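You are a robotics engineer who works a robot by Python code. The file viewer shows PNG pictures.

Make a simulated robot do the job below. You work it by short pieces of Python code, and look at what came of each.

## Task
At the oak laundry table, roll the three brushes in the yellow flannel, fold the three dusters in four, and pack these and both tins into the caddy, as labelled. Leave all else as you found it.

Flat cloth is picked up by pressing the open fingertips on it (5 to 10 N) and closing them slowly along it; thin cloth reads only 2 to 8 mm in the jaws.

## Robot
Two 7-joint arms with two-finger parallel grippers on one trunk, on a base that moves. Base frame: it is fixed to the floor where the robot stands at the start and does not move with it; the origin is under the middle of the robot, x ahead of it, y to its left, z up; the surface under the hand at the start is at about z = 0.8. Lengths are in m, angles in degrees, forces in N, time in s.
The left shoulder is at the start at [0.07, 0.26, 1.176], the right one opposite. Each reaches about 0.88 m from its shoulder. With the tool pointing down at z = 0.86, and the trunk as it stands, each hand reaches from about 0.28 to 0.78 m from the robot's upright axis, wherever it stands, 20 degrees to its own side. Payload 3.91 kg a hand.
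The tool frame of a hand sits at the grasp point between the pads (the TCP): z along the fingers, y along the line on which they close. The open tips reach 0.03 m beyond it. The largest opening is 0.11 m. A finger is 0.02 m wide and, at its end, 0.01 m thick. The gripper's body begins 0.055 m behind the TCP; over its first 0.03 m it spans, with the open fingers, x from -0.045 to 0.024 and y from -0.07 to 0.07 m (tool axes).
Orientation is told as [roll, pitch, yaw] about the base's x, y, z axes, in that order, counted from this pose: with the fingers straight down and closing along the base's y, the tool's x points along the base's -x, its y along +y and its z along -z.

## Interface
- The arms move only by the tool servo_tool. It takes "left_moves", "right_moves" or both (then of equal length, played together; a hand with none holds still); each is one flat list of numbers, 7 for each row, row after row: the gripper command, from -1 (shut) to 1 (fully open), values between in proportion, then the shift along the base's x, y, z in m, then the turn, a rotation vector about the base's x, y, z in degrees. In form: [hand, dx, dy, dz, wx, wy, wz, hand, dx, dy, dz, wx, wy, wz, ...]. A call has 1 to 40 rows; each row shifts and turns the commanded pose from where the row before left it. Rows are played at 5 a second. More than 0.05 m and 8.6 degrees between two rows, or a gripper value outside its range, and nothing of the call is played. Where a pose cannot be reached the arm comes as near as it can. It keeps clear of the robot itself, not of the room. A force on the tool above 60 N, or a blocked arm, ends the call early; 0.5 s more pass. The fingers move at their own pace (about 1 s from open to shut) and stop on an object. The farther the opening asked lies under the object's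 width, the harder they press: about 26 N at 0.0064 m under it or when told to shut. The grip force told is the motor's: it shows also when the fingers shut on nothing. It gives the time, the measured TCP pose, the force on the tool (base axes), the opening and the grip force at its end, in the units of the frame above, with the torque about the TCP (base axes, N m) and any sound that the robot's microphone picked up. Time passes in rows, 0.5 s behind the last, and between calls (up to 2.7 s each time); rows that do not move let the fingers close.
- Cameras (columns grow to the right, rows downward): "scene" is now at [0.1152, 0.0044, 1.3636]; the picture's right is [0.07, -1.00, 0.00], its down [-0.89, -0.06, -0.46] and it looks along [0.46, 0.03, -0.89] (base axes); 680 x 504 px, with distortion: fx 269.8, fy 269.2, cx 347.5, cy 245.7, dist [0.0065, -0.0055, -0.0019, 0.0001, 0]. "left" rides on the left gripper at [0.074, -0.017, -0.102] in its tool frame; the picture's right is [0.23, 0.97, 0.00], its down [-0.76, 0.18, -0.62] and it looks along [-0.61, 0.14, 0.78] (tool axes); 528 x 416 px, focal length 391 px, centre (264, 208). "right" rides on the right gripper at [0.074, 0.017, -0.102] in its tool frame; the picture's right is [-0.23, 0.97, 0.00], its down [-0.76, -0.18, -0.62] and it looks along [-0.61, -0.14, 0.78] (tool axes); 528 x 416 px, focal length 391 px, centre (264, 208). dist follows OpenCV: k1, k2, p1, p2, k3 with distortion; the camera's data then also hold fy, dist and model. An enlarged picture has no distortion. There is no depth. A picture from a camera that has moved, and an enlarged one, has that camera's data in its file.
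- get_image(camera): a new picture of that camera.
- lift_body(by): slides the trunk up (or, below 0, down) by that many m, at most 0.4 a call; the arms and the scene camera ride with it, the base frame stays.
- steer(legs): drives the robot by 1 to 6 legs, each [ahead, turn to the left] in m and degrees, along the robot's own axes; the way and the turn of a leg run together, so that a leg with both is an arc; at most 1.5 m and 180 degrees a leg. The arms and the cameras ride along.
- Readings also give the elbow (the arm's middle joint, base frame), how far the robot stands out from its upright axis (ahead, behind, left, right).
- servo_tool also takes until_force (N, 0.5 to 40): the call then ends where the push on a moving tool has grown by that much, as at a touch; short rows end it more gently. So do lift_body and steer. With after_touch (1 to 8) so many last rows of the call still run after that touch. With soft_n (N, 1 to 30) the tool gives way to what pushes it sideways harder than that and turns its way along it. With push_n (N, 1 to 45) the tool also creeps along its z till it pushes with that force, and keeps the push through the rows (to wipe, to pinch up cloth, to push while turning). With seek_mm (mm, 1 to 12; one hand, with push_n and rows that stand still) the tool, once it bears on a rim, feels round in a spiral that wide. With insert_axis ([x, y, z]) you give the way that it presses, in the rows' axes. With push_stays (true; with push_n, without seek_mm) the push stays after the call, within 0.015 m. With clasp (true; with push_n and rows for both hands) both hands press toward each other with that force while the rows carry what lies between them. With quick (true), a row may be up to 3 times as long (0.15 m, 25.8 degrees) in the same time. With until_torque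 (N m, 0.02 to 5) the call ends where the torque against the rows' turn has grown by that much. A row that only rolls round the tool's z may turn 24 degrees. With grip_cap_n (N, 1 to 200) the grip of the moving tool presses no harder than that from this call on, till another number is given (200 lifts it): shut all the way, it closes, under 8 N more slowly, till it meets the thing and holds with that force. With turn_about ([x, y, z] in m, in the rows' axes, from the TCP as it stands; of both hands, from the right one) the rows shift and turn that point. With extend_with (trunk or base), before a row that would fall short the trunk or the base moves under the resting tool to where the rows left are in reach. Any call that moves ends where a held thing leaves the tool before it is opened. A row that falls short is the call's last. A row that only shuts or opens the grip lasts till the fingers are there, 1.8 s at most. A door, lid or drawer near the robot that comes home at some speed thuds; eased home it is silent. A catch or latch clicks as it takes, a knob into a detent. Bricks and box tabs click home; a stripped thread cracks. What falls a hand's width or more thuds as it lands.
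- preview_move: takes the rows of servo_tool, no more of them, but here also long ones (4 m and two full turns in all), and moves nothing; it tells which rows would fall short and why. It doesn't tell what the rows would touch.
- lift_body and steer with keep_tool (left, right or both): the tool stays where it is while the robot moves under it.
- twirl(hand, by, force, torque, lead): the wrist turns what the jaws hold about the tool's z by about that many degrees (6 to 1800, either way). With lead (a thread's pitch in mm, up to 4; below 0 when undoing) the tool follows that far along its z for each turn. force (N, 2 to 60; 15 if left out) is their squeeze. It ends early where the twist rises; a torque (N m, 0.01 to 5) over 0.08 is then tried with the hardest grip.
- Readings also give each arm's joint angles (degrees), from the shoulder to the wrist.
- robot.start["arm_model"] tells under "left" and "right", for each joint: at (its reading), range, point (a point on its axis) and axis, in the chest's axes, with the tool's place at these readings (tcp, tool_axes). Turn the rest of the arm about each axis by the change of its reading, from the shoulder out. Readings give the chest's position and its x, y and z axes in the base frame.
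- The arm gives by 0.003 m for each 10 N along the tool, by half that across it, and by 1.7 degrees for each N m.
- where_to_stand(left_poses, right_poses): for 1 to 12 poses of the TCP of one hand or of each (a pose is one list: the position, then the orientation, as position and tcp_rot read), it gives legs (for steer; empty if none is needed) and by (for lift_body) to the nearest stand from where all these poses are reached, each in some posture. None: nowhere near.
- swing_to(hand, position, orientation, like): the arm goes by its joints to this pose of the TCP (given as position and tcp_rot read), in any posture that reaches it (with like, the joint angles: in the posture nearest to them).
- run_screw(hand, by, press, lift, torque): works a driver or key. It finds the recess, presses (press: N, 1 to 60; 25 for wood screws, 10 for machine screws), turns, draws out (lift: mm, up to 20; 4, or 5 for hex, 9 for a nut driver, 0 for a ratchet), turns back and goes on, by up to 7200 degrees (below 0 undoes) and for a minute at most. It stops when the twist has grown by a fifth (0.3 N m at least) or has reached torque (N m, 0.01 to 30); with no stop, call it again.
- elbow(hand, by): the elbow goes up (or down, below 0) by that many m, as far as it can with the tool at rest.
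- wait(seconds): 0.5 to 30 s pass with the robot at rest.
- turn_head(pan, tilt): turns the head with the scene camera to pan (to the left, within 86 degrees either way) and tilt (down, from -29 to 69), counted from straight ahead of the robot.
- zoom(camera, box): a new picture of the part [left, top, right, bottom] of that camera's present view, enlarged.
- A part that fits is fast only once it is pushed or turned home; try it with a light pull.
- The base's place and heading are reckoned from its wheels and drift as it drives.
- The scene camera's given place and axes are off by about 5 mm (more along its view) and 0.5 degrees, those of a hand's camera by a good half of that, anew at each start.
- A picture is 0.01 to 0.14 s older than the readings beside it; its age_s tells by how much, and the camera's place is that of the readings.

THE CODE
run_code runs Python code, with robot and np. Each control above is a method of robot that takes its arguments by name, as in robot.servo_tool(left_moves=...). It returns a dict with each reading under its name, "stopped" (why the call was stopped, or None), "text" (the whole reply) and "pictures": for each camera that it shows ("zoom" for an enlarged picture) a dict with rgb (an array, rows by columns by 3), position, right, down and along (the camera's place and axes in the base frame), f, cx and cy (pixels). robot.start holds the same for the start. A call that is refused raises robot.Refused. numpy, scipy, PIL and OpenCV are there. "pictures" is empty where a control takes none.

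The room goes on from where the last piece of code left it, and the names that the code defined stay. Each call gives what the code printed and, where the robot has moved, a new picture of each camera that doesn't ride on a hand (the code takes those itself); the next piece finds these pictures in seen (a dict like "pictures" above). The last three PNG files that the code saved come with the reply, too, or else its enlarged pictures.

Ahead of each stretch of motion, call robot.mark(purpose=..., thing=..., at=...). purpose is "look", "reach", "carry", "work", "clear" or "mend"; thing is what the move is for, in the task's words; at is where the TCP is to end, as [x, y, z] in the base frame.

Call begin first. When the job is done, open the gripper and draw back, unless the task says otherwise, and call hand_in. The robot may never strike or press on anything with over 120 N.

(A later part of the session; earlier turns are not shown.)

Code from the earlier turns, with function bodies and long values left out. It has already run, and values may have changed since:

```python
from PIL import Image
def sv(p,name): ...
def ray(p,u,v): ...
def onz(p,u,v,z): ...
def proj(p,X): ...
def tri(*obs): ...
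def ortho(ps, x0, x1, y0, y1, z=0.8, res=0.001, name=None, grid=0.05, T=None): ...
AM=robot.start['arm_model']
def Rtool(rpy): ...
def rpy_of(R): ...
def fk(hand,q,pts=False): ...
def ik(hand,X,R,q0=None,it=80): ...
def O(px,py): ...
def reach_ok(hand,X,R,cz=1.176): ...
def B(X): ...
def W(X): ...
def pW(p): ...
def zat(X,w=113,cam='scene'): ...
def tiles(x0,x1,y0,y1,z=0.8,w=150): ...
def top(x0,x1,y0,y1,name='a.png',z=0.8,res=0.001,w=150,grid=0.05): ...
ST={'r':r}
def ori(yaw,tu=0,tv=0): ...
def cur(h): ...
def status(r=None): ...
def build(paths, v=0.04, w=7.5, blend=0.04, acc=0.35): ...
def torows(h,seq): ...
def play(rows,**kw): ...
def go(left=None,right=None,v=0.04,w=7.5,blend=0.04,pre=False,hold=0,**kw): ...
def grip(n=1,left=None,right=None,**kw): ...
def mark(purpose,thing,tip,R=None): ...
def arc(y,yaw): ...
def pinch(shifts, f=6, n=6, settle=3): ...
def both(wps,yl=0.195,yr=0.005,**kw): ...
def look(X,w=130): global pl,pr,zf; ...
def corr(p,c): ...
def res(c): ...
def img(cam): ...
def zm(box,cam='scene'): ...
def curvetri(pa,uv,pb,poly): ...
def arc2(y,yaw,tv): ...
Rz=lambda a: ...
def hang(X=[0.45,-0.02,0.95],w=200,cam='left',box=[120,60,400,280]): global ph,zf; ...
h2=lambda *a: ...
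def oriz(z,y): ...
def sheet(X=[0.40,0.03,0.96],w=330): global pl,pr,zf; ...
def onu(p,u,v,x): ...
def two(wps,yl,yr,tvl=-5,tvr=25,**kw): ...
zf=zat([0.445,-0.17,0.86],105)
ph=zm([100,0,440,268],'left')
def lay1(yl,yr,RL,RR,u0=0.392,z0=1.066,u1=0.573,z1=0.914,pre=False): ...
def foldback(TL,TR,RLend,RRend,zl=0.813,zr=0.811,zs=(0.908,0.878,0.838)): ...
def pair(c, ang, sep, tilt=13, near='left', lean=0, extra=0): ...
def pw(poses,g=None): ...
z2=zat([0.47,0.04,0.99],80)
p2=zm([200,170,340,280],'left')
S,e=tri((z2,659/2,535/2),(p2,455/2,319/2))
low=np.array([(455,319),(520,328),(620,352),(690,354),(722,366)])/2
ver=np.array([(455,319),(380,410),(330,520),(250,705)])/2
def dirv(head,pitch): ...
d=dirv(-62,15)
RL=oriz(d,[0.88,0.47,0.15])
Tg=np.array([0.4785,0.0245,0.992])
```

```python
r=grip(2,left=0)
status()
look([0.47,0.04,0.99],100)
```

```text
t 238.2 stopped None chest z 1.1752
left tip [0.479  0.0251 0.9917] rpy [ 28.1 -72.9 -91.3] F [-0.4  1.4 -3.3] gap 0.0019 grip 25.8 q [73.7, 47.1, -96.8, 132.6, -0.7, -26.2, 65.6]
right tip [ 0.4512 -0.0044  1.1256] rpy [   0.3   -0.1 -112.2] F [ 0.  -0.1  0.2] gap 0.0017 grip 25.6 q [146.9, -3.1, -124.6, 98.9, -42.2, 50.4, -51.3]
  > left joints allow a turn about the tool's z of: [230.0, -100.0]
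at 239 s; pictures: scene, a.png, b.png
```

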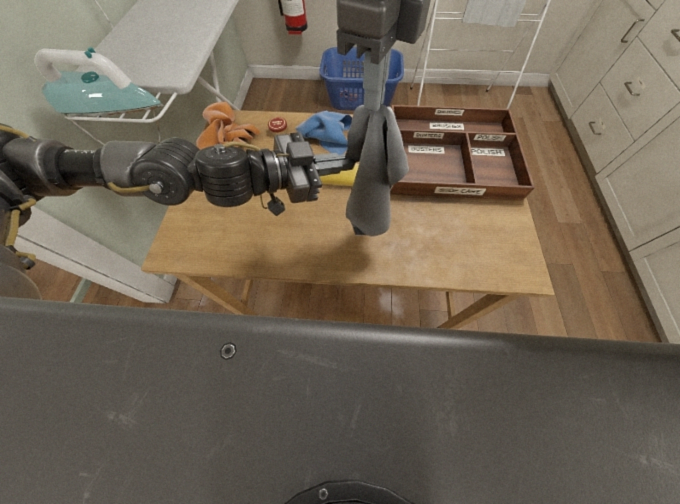

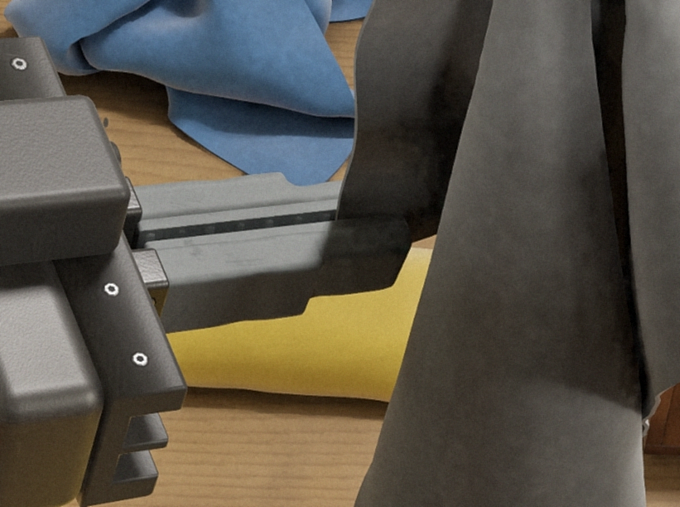

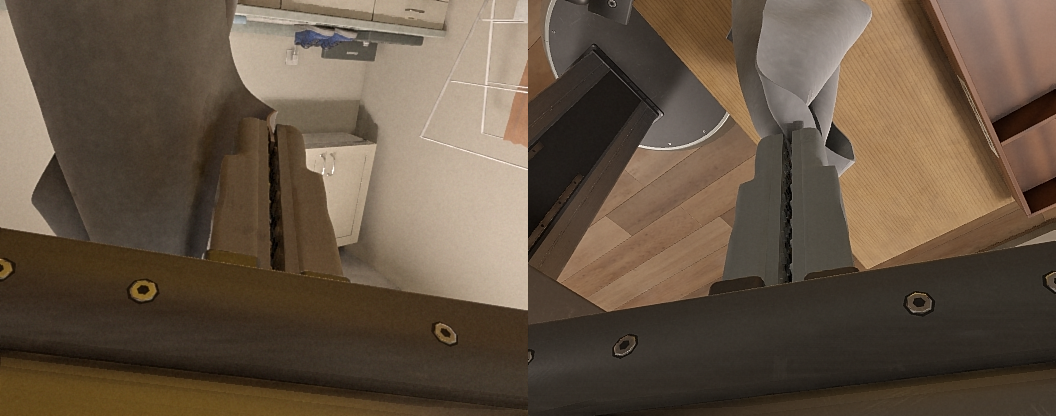

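```python
L=[([0.465,0.06,1.07],ori(-80,0,-35),0),([0.455,0.06,1.13],ori(-86,0,-12),0),([0.45,0.03,1.21],ori(-90,0,8),0)]
Rr=[([0.45,-0.06,1.10],ori(215,0,5),0),([0.45,-0.12,1.09],ori(180,0,15),0.045),([0.45,-0.18,0.96],ori(90,0,52),0.05)]
go(left=L,right=Rr,w=8.2,pre=True)
```

```text
23 rows: every row is in reach
at 239 s; pictures: scene
```

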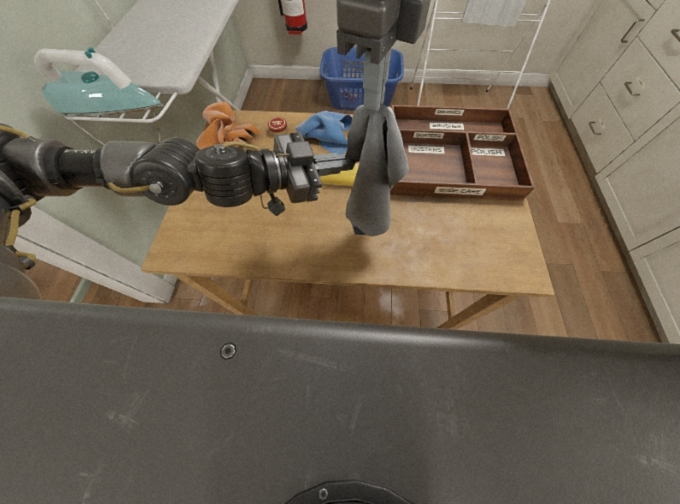

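```python
L=[([0.465,0.05,1.06],ori(-80,0,-40),0),([0.46,0.05,1.10],ori(-84,0,-22),0),([0.455,0.05,1.15],ori(-87,0,-8),0),([0.45,0.03,1.21],ori(-90,0,8),0)]
Rr=[([0.45,-0.05,1.10],ori(220,0,5),0.004),([0.45,-0.07,1.10],ori(200,0,10),0.04),([0.45,-0.135,1.08],ori(170,0,20),0.045),([0.45,-0.18,0.96],ori(90,0,52),0.05)]
mark('work','grey duster',[0.45,0.03,1.21],ori(-90,0,8))
r=go(left=L,right=Rr,w=8.2,hold=2)
status()
```

```text
t 243.8 stopped None chest z 1.1748
left tip [0.45   0.0288 1.2102] rpy [  0.2   7.8 -89.9] F [ 0.8 -0.1  0. ] gap 0.0019 grip 26.6 q [150.7, -8.1, -120.7, 83.1, -73.0, 63.4, 78.8]
right tip [ 0.4502 -0.1811  0.9593] rpy [ -0.2 -52.   90.2] F [0.2 0.3 0.1] gap 0.0498 grip 0.1 q [108.0, 59.8, -122.9, 120.4, -23.5, 24.0, 68.3]
  > left joints allow a turn about the tool's z of: [280.0, -100.0]
  > right joints allow a turn about the tool's z of: [100.0, -240.0]
at 244 s; pictures: scene
```

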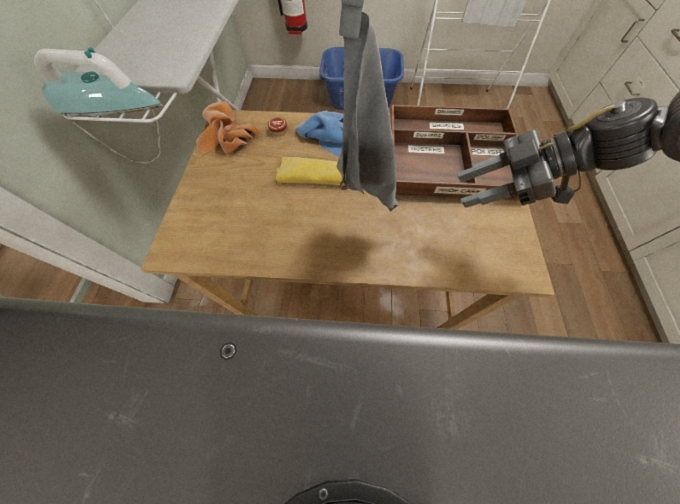

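```python
hang([0.45,0.02,1.03],240,'right',[60,20,460,335])
```

```text
at 248 s; pictures: a.png, b.png
```

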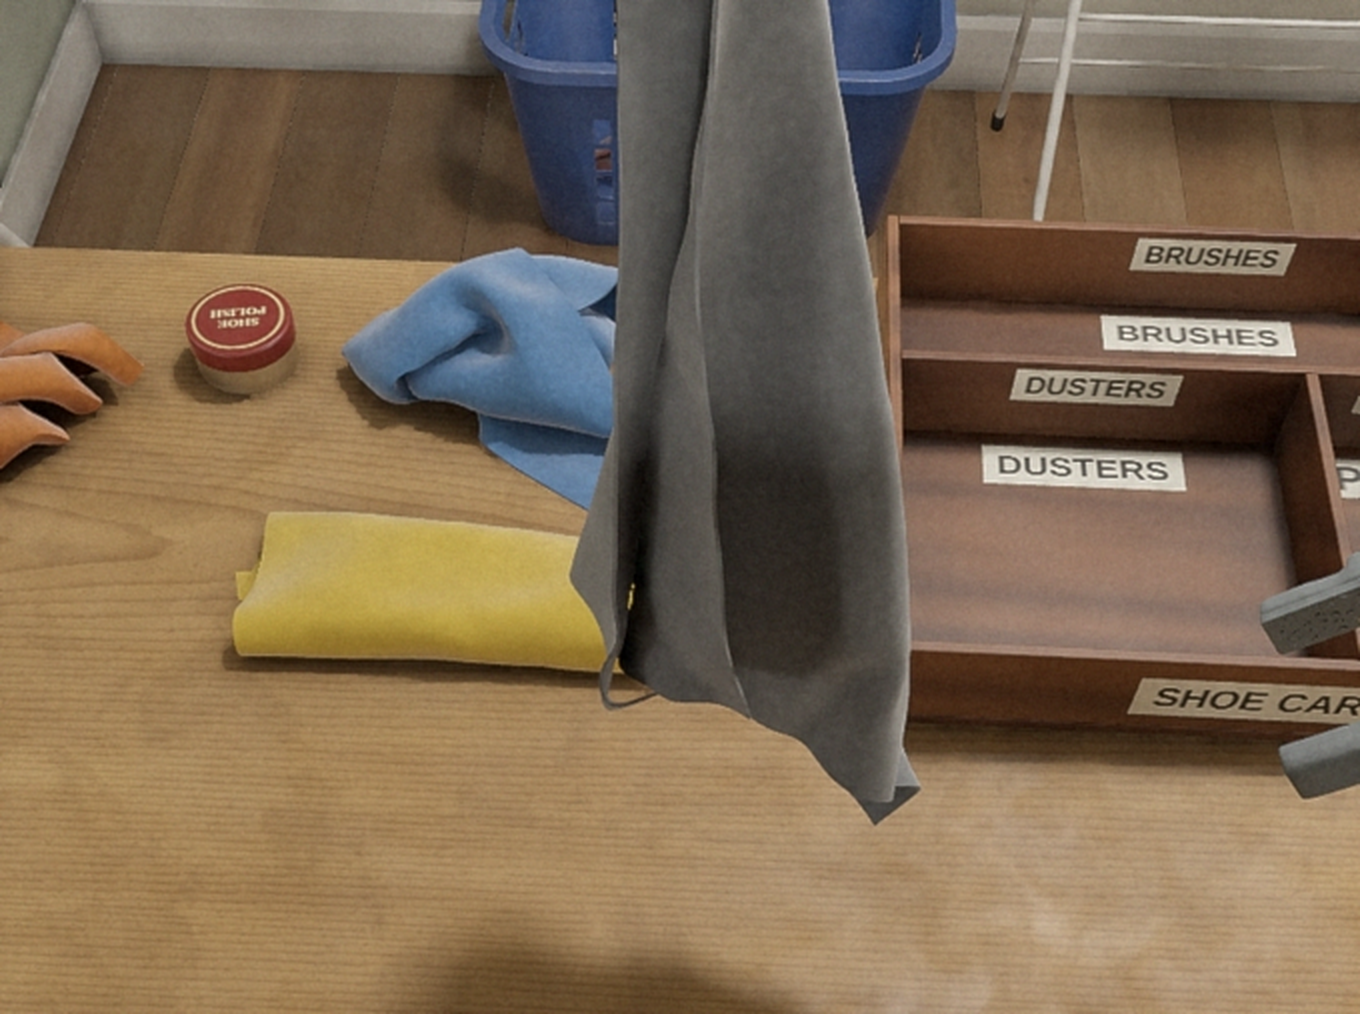

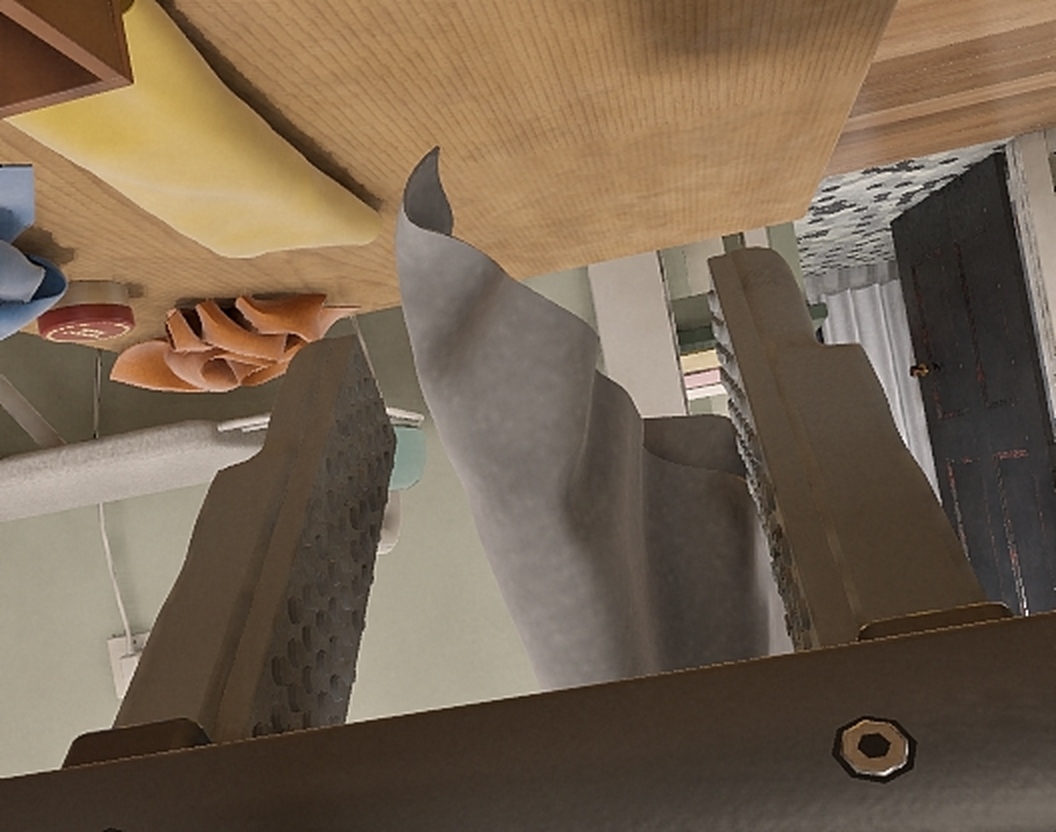

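```python
pl=img('left');Image.fromarray(pl['rgb']).resize((1056,832),Image.LANCZOS).save('a.png')
z2=zat([0.43,0.03,0.99],90);Image.fromarray(z2['rgb']).resize((1360,1014),Image.LANCZOS).save('b.png')
z3=zat([0.45,0.02,1.15],130);Image.fromarray(z3['rgb']).resize((1360,1014),Image.LANCZOS).save('c.png')
print(tri((zf,875/2,823/2),(ph,438/2,146/2)))
```

```text
(array([ 0.4688, -0.0569,  0.875 ]), [0.0158, 0.0158])
at 248 s; pictures: a.png, b.png, c.png
```

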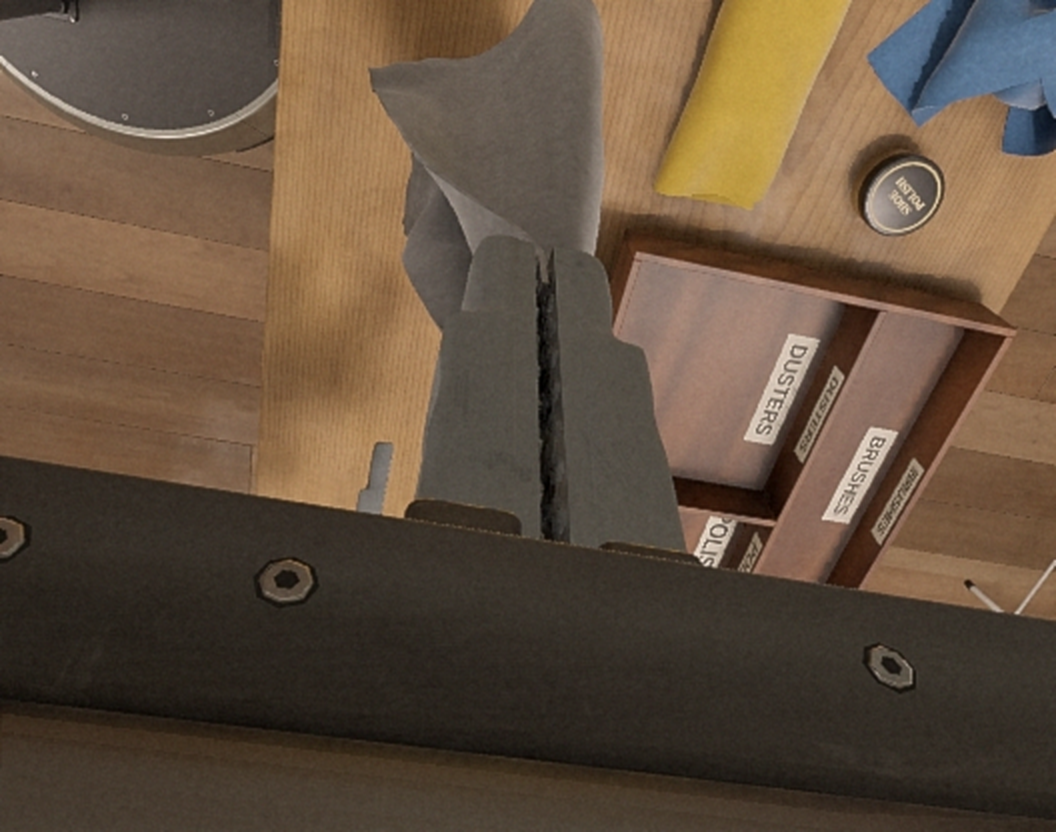

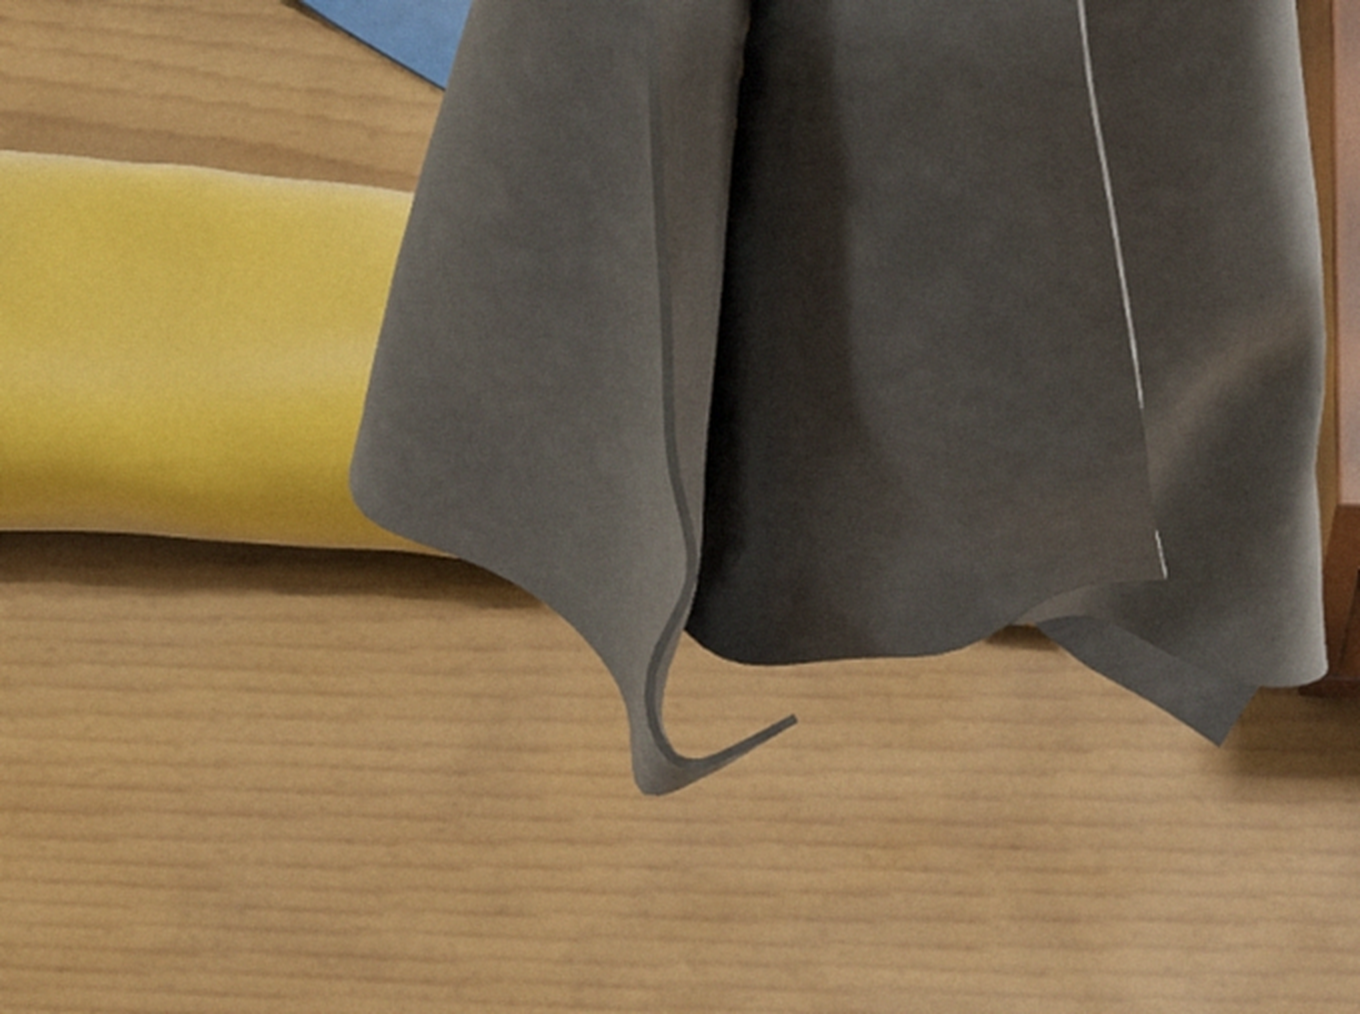

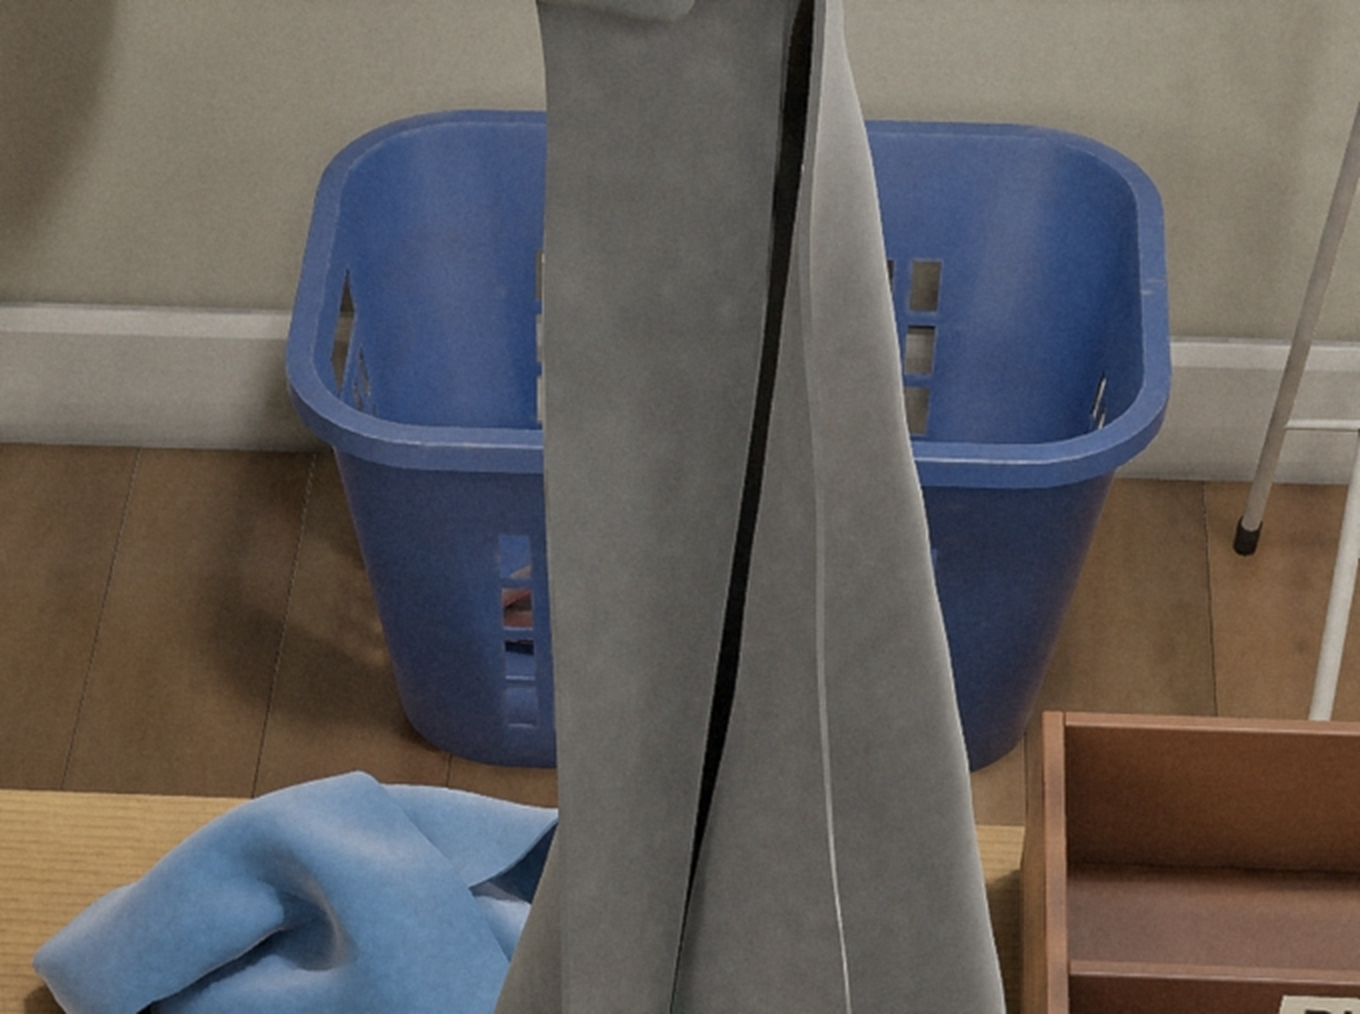

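```python
z2=zat([0.43,0.01,0.99],90);Image.fromarray(z2['rgb']).resize((1360,1014),Image.LANCZOS).save('a.png')
p2=zm([230,100,390,226],'right');Image.fromarray(p2['rgb']).resize((1056,832),Image.LANCZOS).save('b.png')
p3=zm([200,130,400,290],'right');Image.fromarray(p3['rgb']).resize((1056,832),Image.LANCZOS).save('c.png')
```

```text
at 248 s; pictures: a.png, b.png, c.png
```

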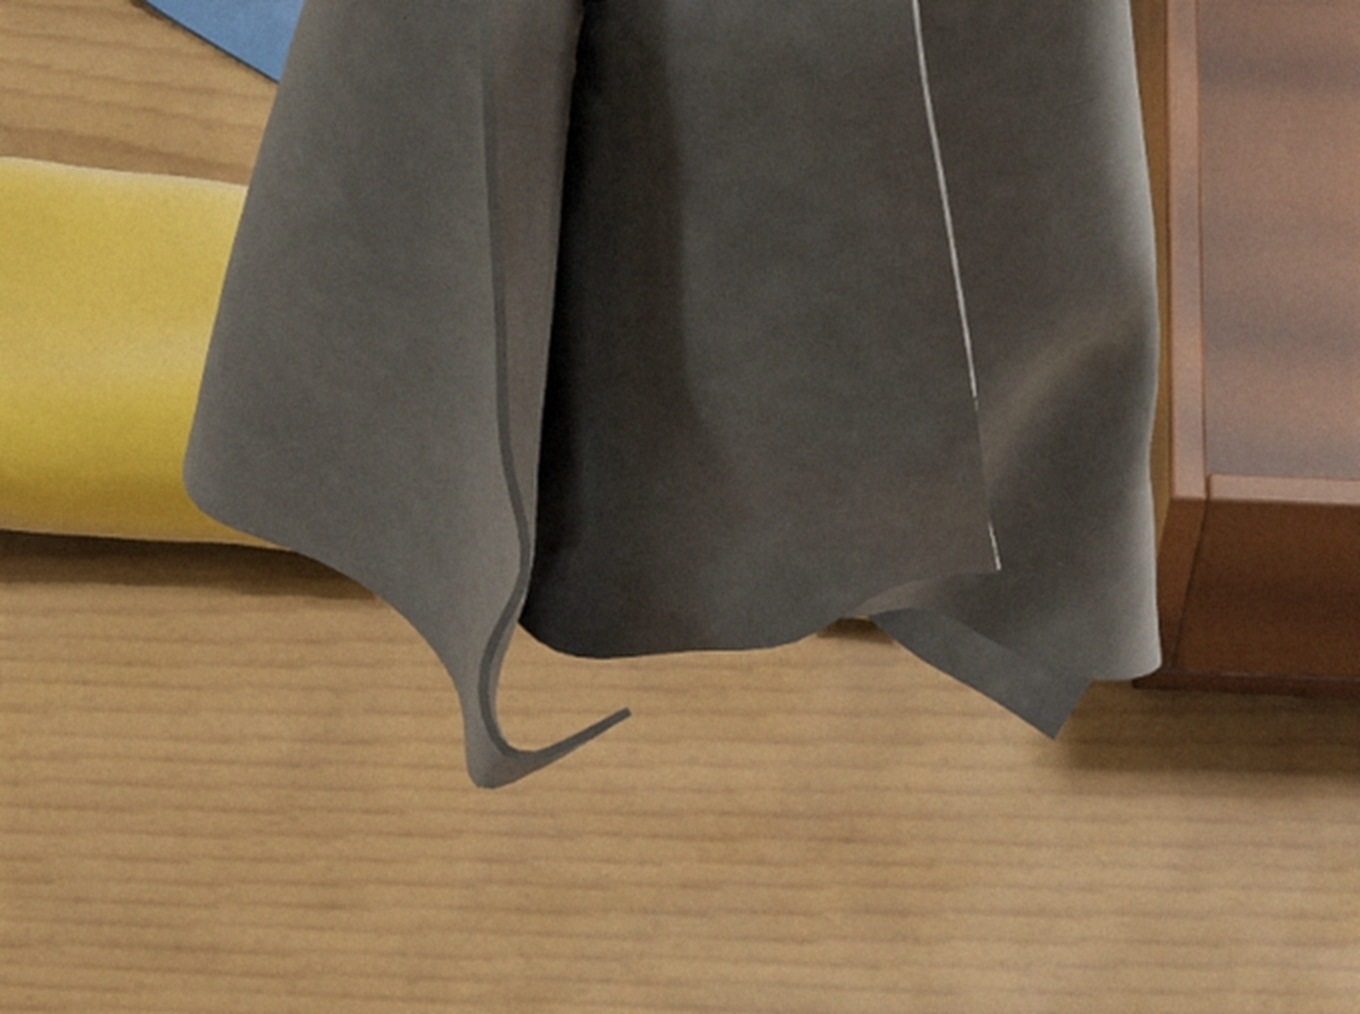

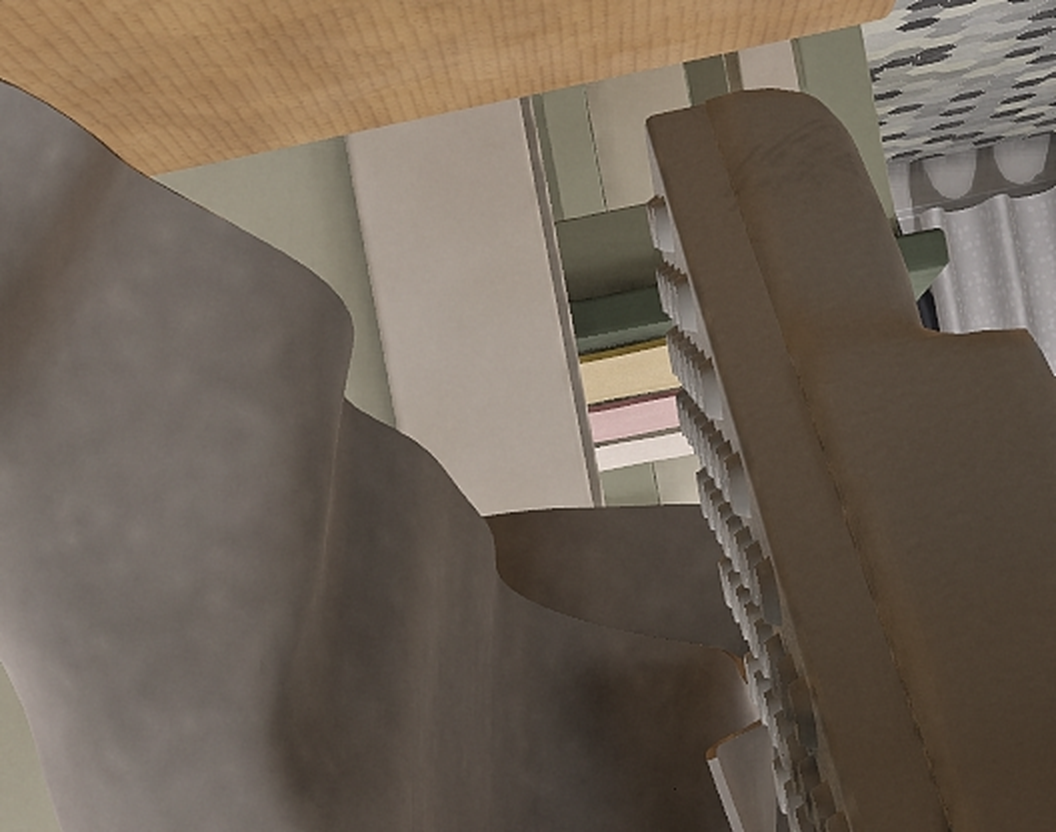

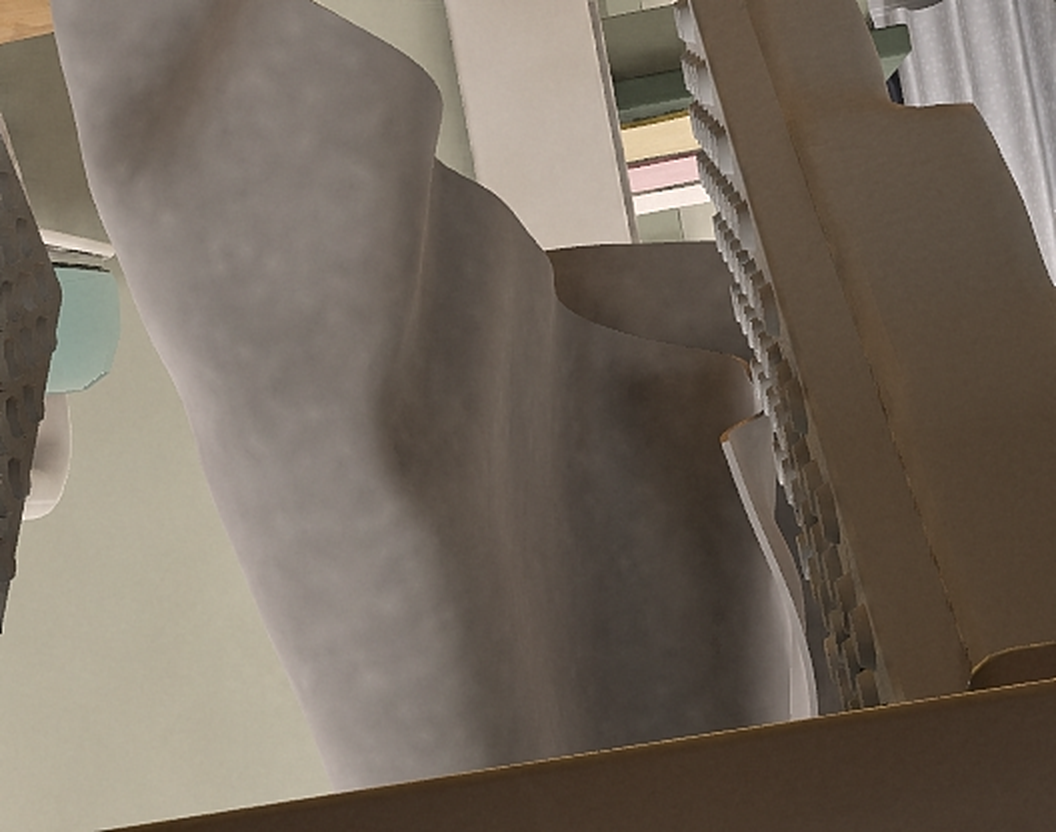

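```python
T,e=tri((z2,999/2,570/2),(p3,724/2,441/2));print(T,e)
low=np.array([(724,441),(740,424),(765,412),(750,365),(730,355),(640,335),(560,300)])/2
for uv in[(920,578),(860,602),(780,645),(600,657)]:print('low',curvetri(z2,np.array(uv)/2,p3,low))
ver=np.array([(724,441),(750,510),(790,600),(812,700)])/2
for uv in[(990,520),(975,400),(950,250)]:print('ver',curvetri(z2,np.array(uv)/2,p3,ver))
print(tri((z2,1055/2,738/2),(ph,438/2,146/2)))
print(tri((z2,630/2,711/2),(pl,371/2,69/2)),tri((z2,485/2,787/2),(pl,371/2,69/2)))
```

```text
[ 0.4193 -0.0269  0.9965] [0.0013, 0.0013]
low (array([ 0.4167, -0.0179,  0.9955]), np.float64(0.0))
low (array([ 0.4133, -0.0113,  0.9949]), np.float64(0.0))
low (array([ 0.4131, -0.0026,  0.9871]), np.float64(0.0004))
low (array([0.4113, 0.018 , 0.9869]), np.float64(0.002))
ver (array([ 0.4192, -0.0251,  1.003 ]), np.float64(0.0))
ver (array([ 0.4144, -0.0211,  1.0275]), np.float64(0.0001))
ver (array([ 0.4164, -0.0165,  1.0416]), np.float64(0.0076))
(array([ 0.484 , -0.0458,  0.8806]), [0.0005, 0.0005])
(array([0.393 , 0.0206, 0.9965]), [0.0069, 0.0069]) (array([0.3904, 0.028 , 0.9881]), [0.0018, 0.0018])
at 248 s; pictures: none, as the robot has not moved
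```

```python
d=dirv(93,10);RR=oriz(d,[-1,-0.05,0])
Tg=np.array([0.4160,-0.0075,1.0025])
mark('reach','grey duster',Tg,RR)
r=go(right=[(Tg-0.06*d,RR,0.028),(Tg,RR,0.026,0.015)],hold=1)
status()
look([0.42,-0.02,1.0],100)
```

```text
t 250.8 stopped None chest z 1.176
left tip [0.45   0.0288 1.2101] rpy [  0.2   7.9 -89.9] F [ 0.9 -0.4  0. ] gap 0.0019 grip 26.2 q [150.5, -8.0, -120.5, 83.3, -72.9, 63.1, 79.1]
right tip [ 0.4162 -0.007   1.0034] rpy [ -0.3 -79.9  93.1] F [0.1 0.1 0.4] gap 0.0277 grip 0.1 q [87.3, 45.0, -114.2, 124.0, 6.6, 12.4, 71.0]
  > right joints allow a turn about the tool's z of: [100.0, -240.0]
at 253 s; pictures: scene, a.png, b.png
```

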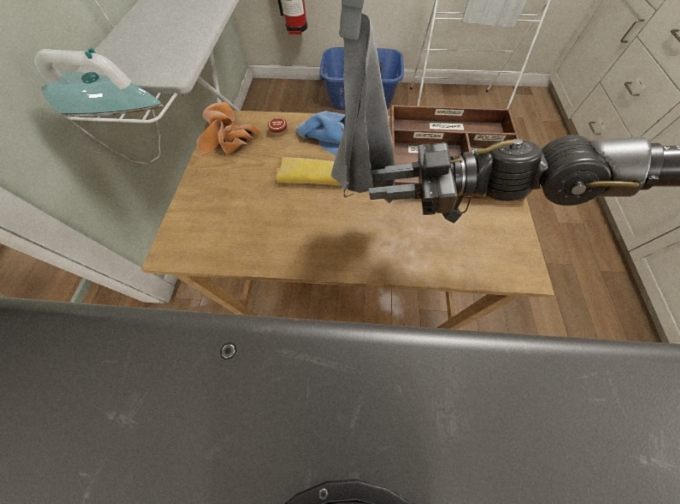

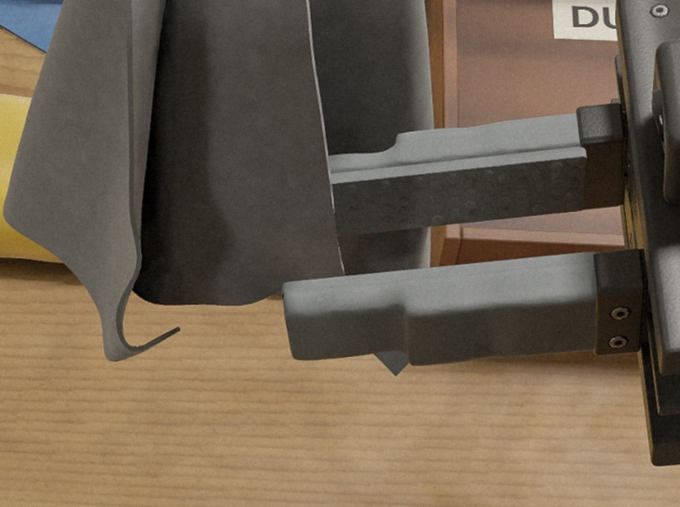

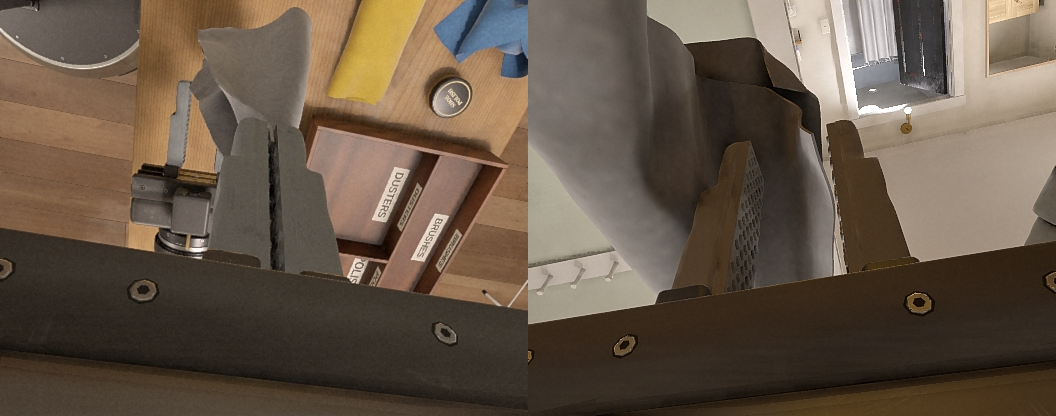

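```python
r=grip(2,right=0)
status()
look([0.42,-0.02,1.0],100)
```

```text
t 254.6 stopped None chest z 1.176
left tip [0.4499 0.0287 1.2102] rpy [  0.2   7.9 -89.9] F [ 0.7 -0.5  0. ] gap 0.0019 grip 26.3 q [150.5, -8.0, -120.5, 83.3, -72.9, 63.1, 79.1]
right tip [ 0.4158 -0.0076  1.003 ] rpy [ -0.2 -79.9  93.1] F [-0.  -0.2  0.1] gap 0.0017 grip 26.1 q [87.2, 45.1, -114.2, 124.1, 6.6, 12.4, 70.9]
  > right joints allow a turn about the tool's z of: [100.0, -240.0]
at 256 s; pictures: scene, a.png, b.png
```

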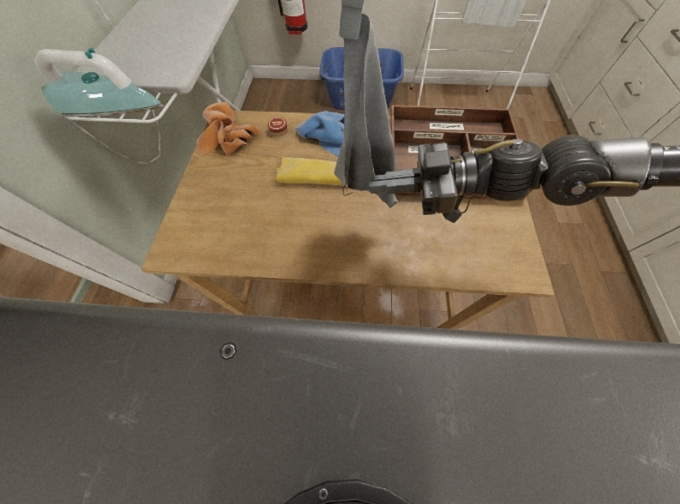

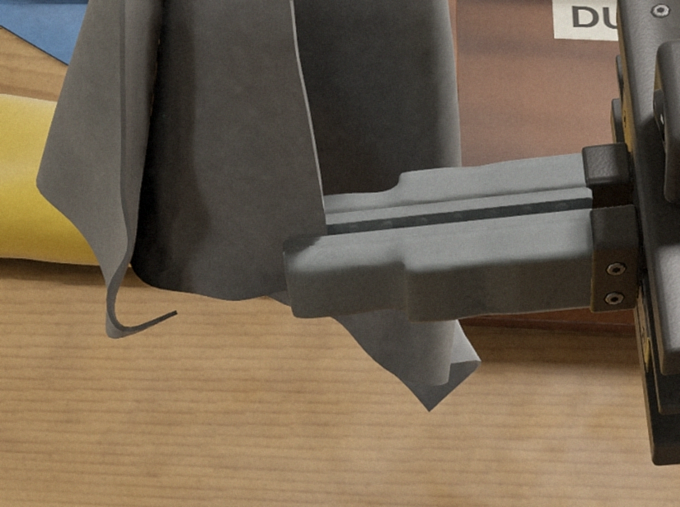

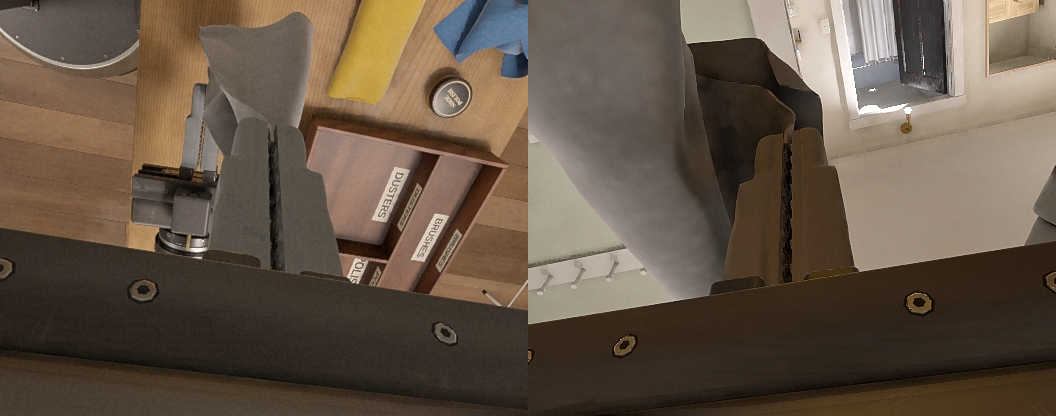

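```python
print(ST['r']['text'])
def feas(hand,tip,R,base=(0,0,0),cz=1.175,q0=None):
    Rb=Rz(base[2]).T
    X=Rb@(np.array(tip)-0.03*R[:,2]-[base[0],base[1],cz]);Rr=Rb@R
    starts=([q0] if q0 is not None else [])+[[120,10,-110,90,-60,40,80],[90,50,-110,110,-10,10,70],[140,-5,-120,80,-60,55,-50],[100,30,-100,50,-30,20,90]]
    best=(None,9)
    for s in starts:
        q,e=ik(hand,X,Rr,np.array(s,float),it=60)
        if e<best[1]:best=(q,e)
        if e<1e-3:break
    return best[0].round(0),round(best[1],4)
for hd in(0,-12,-20,-28):
    print('heading',hd)
    for nm,h,tip,R in[('L hang','left',[0.345,-0.19,1.066],ori(-90,0,5)),('L lay','left',[0.525,-0.19,0.914],ori(-90,0,5)),('L end','left',[0.385,-0.19,0.812],ori(-82,32,0)),
        ('R hang','right',[0.345,-0.43,1.066],ori(90,0,-3)),('R lay','right',[0.525,-0.43,0.914],ori(90,0,-3)),('R end','right',[0.385,-0.43,0.812],ori(88,32,0)),
        ('R side','right',[0.43,-0.425,0.80],ori(0,0,65)),('R side180','right',[0.43,-0.425,0.80],ori(180,0,65))]:
        print('  ',nm,*feas(h,tip,R,(0,0,hd)))
```

```text
time: 254.6
left_position: [0.3337, -0.1134, 1.2399]
left_tcp_rot: [0.2, 7.9, -109.9]
left_ft_force: [0.5, -0.7, 0.0]
left_mean force: [0.56, -0.72, -0.02]
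left_torque: [0.09, 0.08, 0.04]
left_finger_gap: 0.0019
left_grasp_force: 26.3
left_joint angles: [150.5, -8.0, -120.5, 83.3, -72.9, 63.1, 79.1]
left_elbow: [0.214, 0.098, 1.491]
right_position: [0.282, -0.1602, 1.0083]
right_tcp_rot: [-0.2, -79.9, 73.1]
right_ft_force: [-0.1, -0.2, 0.1]
right_mean force: [-0.06, -0.01, 0.2]
right_torque: [-0.01, 0.0, -0.01]
right_finger_gap: 0.0017
right_grasp_force: 26.1
right_joint angles: [87.2, 45.1, -114.2, 124.1, 6.6, 12.4, 70.9]
right_elbow: [0.065, -0.581, 1.149]
right joints allow a turn about the tool's z of: [100.0, -240.0]
trunk travel left (down, up): [-0.685, 0.255]
robot x, y, heading: [-0.096, 0.0121, -20.1]
stands out: [0.51, 0.28, 0.32, 0.58]
chest position: [-0.0982, 0.017, 1.176]
chest axes: [[0.9411, -0.3381, -0.0002], [0.3381, 0.9411, 0.0001], [0.0001, -0.0002, 1.0]]
head pan, tilt: [3.9, 62.7]
heading 0
   L hang [123. -22. -86.  85. -83.  31. 111.] 0.0462
   L lay [ 98. -22. -96.  57. -83.   9.  80.] 0.0687
   L end [  80.  -22. -103.   92.  -83.  -38.  120.] 0.0784
   R hang [ 162.   59. -142.  133.  -83.   31.   60.] 0.0
   R lay [ 120.   45. -137.   97.  -66.   16.   47.] 0.0001
   R end [ 102.   86. -136.  137.  -34.  -44.   30.] 0.0
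   R side [  71.   68. -111.   72.  -34.   68.  108.] 0.0001
   R side180 [  80.   68. -130.   75.  -10.   69.  -55.] 0.0
heading -12
   L hang [130. -19. -99.  87. -73.  41. 120.] 0.0002
   L lay [ 102.  -22. -111.   48.  -83.   24.   81.] 0.0052
   L end [  91.  -22. -112.   99.  -83.  -25.  142.] 0.0479
   R hang [ 141.   46. -125.  123.  -79.   29.   57.] 0.0001
   R lay [ 115.   25. -137.   84.  -59.   24.   45.] 0.0001
   R end [  94.   64. -126.  131.  -37.  -41.   38.] 0.0
   R side [  75.   47. -112.   58.  -47.   73.  100.] 0.0
   R side180 [  80.   49. -129.   65.   -7.   73.  -50.] 0.0001
heading -20
   L hang [128. -11. -98.  96. -74.  39. 128.] 0.0002
   L lay [ 109.  -11. -122.   70.  -68.   30.   99.] 0.0
   L end [  95.  -22. -117.  103.  -83.  -20.  155.] 0.0275
   R hang [ 137.   34. -125.  115.  -72.   30.   53.] 0.0
   R lay [ 112.   11. -138.   73.  -56.   31.   42.] 0.0
   R end [  96.   51. -126.  125.  -35.  -37.   39.] 0.0
   R side [  77.   30. -120.   43.  -49.   82.   97.] 0.0
   R side180 [  79.   36. -129.   54.   -4.   79.  -45.] 0.0
heading -28
   L hang [127.  -2. -98. 105. -74.  37. 136.] 0.0
   L lay [ 110.    2. -120.   82.  -69.   25.  107.] 0.0
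   L end [  98.  -22. -122.  109.  -83.  -16.  169.] 0.0078
   R hang [ 135.   23. -125.  107.  -67.   33.   49.] 0.0
   R lay [ 109.   -3. -141.   59.  -54.   40.   38.] 0.0
   R end [  96.   39. -126.  118.  -33.  -32.   39.] 0.0
   R side [  74.   12. -132.   21.  -41.   98.  103.] 0.0
   R side180 [  76.   21. -129.   38.   -1.   87.  -41.] 0.0001
at 256 s; pictures: none, as the robot has not moved
```

```python
def lean(head,t,side):
    # fingers heading 'head', leaning t from vertical, closing in that vertical plane; side -90 (left natural) / +90
    return Rz(head)@ori(side,t,0)
for base in[(0,0,-25),(0,0,-32),(-0.06,0.013,-25),(0,0,-40)]:
  for cz in(1.175,1.27):
    out=[]
    for head,t in[(10,30),(0,30),(-15,30),(-30,30),(0,20),(-15,20)]:
        q,e=feas('left',[0.42,-0.19,0.812],lean(head,t,-90),base,cz,q0=[98,-10,-122,109,-70,-16,140])
        out.append((head,t,e,int(q[1]),int(q[4]),int(q[6])))
    print(base,cz,out)
    print('    R lay',feas('right',[0.56,-0.43,0.914],ori(90,10,0),base,cz),'R side',feas('right',[0.47,-0.425,0.80],ori(180,0,65),base,cz))
```

```text
(0, 0, -25) 1.175 [(10, 30, np.float64(0.0001), -22, -81, 156), (0, 30, np.float64(0.0002), -21, -78, 150), (-15, 30, np.float64(0.0), -17, -74, 139), (-30, 30, np.float64(0.0), -13, -67, 123), (0, 20, np.float64(0.0), -13, -72, 141), (-15, 20, np.float64(0.0), -11, -68, 127)]
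    R lay (array([ 109.,    7., -135.,   66.,  -49.,   28.,   41.]), np.float64(0.0)) R side (array([  70.,   15., -126.,   18.,    0.,   98.,  -38.]), np.float64(0.0002))
(0, 0, -25) 1.27 [(10, 30, np.float64(0.0), -22, -81, 149), (0, 30, np.float64(0.0), -22, -74, 145), (-15, 30, np.float64(0.0), -19, -68, 133), (-30, 30, np.float64(0.0), -14, -60, 115), (0, 20, np.float64(0.0), -15, -67, 135), (-15, 20, np.float64(0.0), -13, -62, 121)]
    R lay (array([  99.,    6., -136.,   62.,  -44.,   22.,   40.]), np.float64(0.0)) R side (array([  59.,   10., -124.,    3.,    0.,  100.,  -44.]), np.float64(0.0398))
(0, 0, -32) 1.175 [(10, 30, np.float64(0.0001), -16, -81, 164), (0, 30, np.float64(0.0), -15, -80, 159), (-15, 30, np.float64(0.0002), -13, -76, 148), (-30, 30, np.float64(0.0), -9, -71, 133), (0, 20, np.float64(0.0), -7, -73, 148), (-15, 20, np.float64(0.0), -5, -69, 135)]
    R lay (array([ 107.,   -5., -137.,   53.,  -47.,   36.,   38.]), np.float64(0.0001)) R side (array([  72.,    9., -127.,   19.,    0.,   96.,  -37.]), np.float64(0.0248))
(0, 0, -32) 1.27 [(10, 30, np.float64(0.0001), -18, -77, 160), (0, 30, np.float64(0.0), -17, -75, 154), (-15, 30, np.float64(0.0), -14, -71, 142), (-30, 30, np.float64(0.0), -10, -64, 125), (0, 20, np.float64(0.0), -9, -68, 143), (-15, 20, np.float64(0.0), -7, -63, 129)]
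    R lay (array([  96.,   -7., -140.,   47.,  -42.,   31.,   37.]), np.float64(0.0)) R side (array([  65.,    8., -127.,   16.,    0.,   92.,  -42.]), np.float64(0.0644))
(-0.06, 0.013, -25) 1.175 [(10, 30, np.float64(0.0), -18, -76, 144), (0, 30, np.float64(0.0001), -16, -73, 137), (-15, 30, np.float64(0.0), -11, -68, 124), (-30, 30, np.float64(0.0), -6, -60, 107), (0, 20, np.float64(0.0), -10, -68, 128), (-15, 20, np.float64(0.0001), -6, -63, 114)]
    R lay (array([ 102.,   -5., -146.,   35.,  -46.,   47.,   34.]), np.float64(0.0001)) R side (array([  72.,   14., -124.,   18.,    0.,   95.,  -35.]), np.float64(0.0474))
(-0.06, 0.013, -25) 1.27 [(10, 30, np.float64(0.0), -20, -71, 139), (0, 30, np.float64(0.0), -18, -68, 132), (-15, 30, np.float64(0.0), -13, -61, 119), (-30, 30, np.float64(0.0), -8, -51, 100), (0, 20, np.float64(0.0001), -12, -62, 123), (-15, 20, np.float64(0.0), -9, -57, 109)]
    R lay (array([  88.,   -8., -146.,   20.,  -47.,   46.,   28.]), np.float64(0.0009)) R side (array([  64.,   13., -124.,   15.,    0.,   92.,  -41.]), np.float64(0.0855))
(0, 0, -40) 1.175 [(10, 30, np.float64(0.0069), -9, -83, 171), (0, 30, np.float64(0.0), -10, -81, 169), (-15, 30, np.float64(0.0), -8, -79, 159), (-30, 30, np.float64(0.0001), -5, -75, 146), (0, 20, np.float64(0.0), 0, -74, 157), (-15, 20, np.float64(0.0), 2, -71, 144)]
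    R lay (array([  99.,  -22., -146.,   26.,  -48.,   52.,   31.]), np.float64(0.0016)) R side (array([  69.,   -5., -128.,    3.,    0.,  104.,  -35.]), np.float64(0.0564))
(0, 0, -40) 1.27 [(10, 30, np.float64(0.0), -12, -78, 169), (0, 30, np.float64(0.0001), -11, -77, 164), (-15, 30, np.float64(0.0), -10, -74, 153), (-30, 30, np.float64(0.0), -6, -68, 137), (0, 20, np.float64(0.0), -2, -69, 151), (-15, 20, np.float64(0.0), 0, -65, 137)]
    R lay (array([  88.,  -22., -146.,   22.,  -45.,   44.,   30.]), np.float64(0.0083)) R side (array([  68.,    1., -130.,   20.,    0.,   88.,  -41.]), np.float64(0.0912))
at 256 s; pictures: none, as the robot has not moved
```

```python
mark('carry','grey duster',Rz(-25)@cur('left')[0],Rz(-25)@cur('left')[1])
r=robot.steer(legs=[[0,-25]]);ST['r']=r
status();print(r['robot x, y, heading'],W(r['chest position']))
```

```text
t 258.1 stopped None chest z 1.176
left tip [ 0.4205 -0.1618  1.2103] rpy [   0.2    7.9 -114.6] F [ 0.5 -0.7  0.1] gap 0.0019 grip 26.2 q [150.5, -7.9, -120.5, 83.4, -73.0, 63.1, 79.0]
right tip [ 0.374  -0.1806  1.0028] rpy [ -0.3 -79.9  68.5] F [-0.3 -0.   0. ] gap 0.0017 grip 26.1 q [87.1, 45.1, -114.1, 124.1, 6.5, 12.4, 70.9]
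[-0.1005, 0.0209, -44.3] [-0.0013 -0.001   1.176 ]
at 259 s; pictures: scene
```

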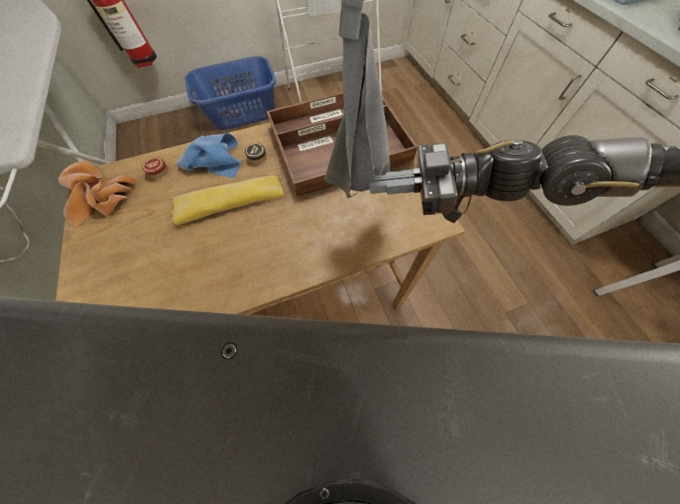

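```python
T_=top(0.28,0.9,-0.52,0.1,'a.png',res=0.0008)
```

```text
at 265 s; pictures: a.png
```

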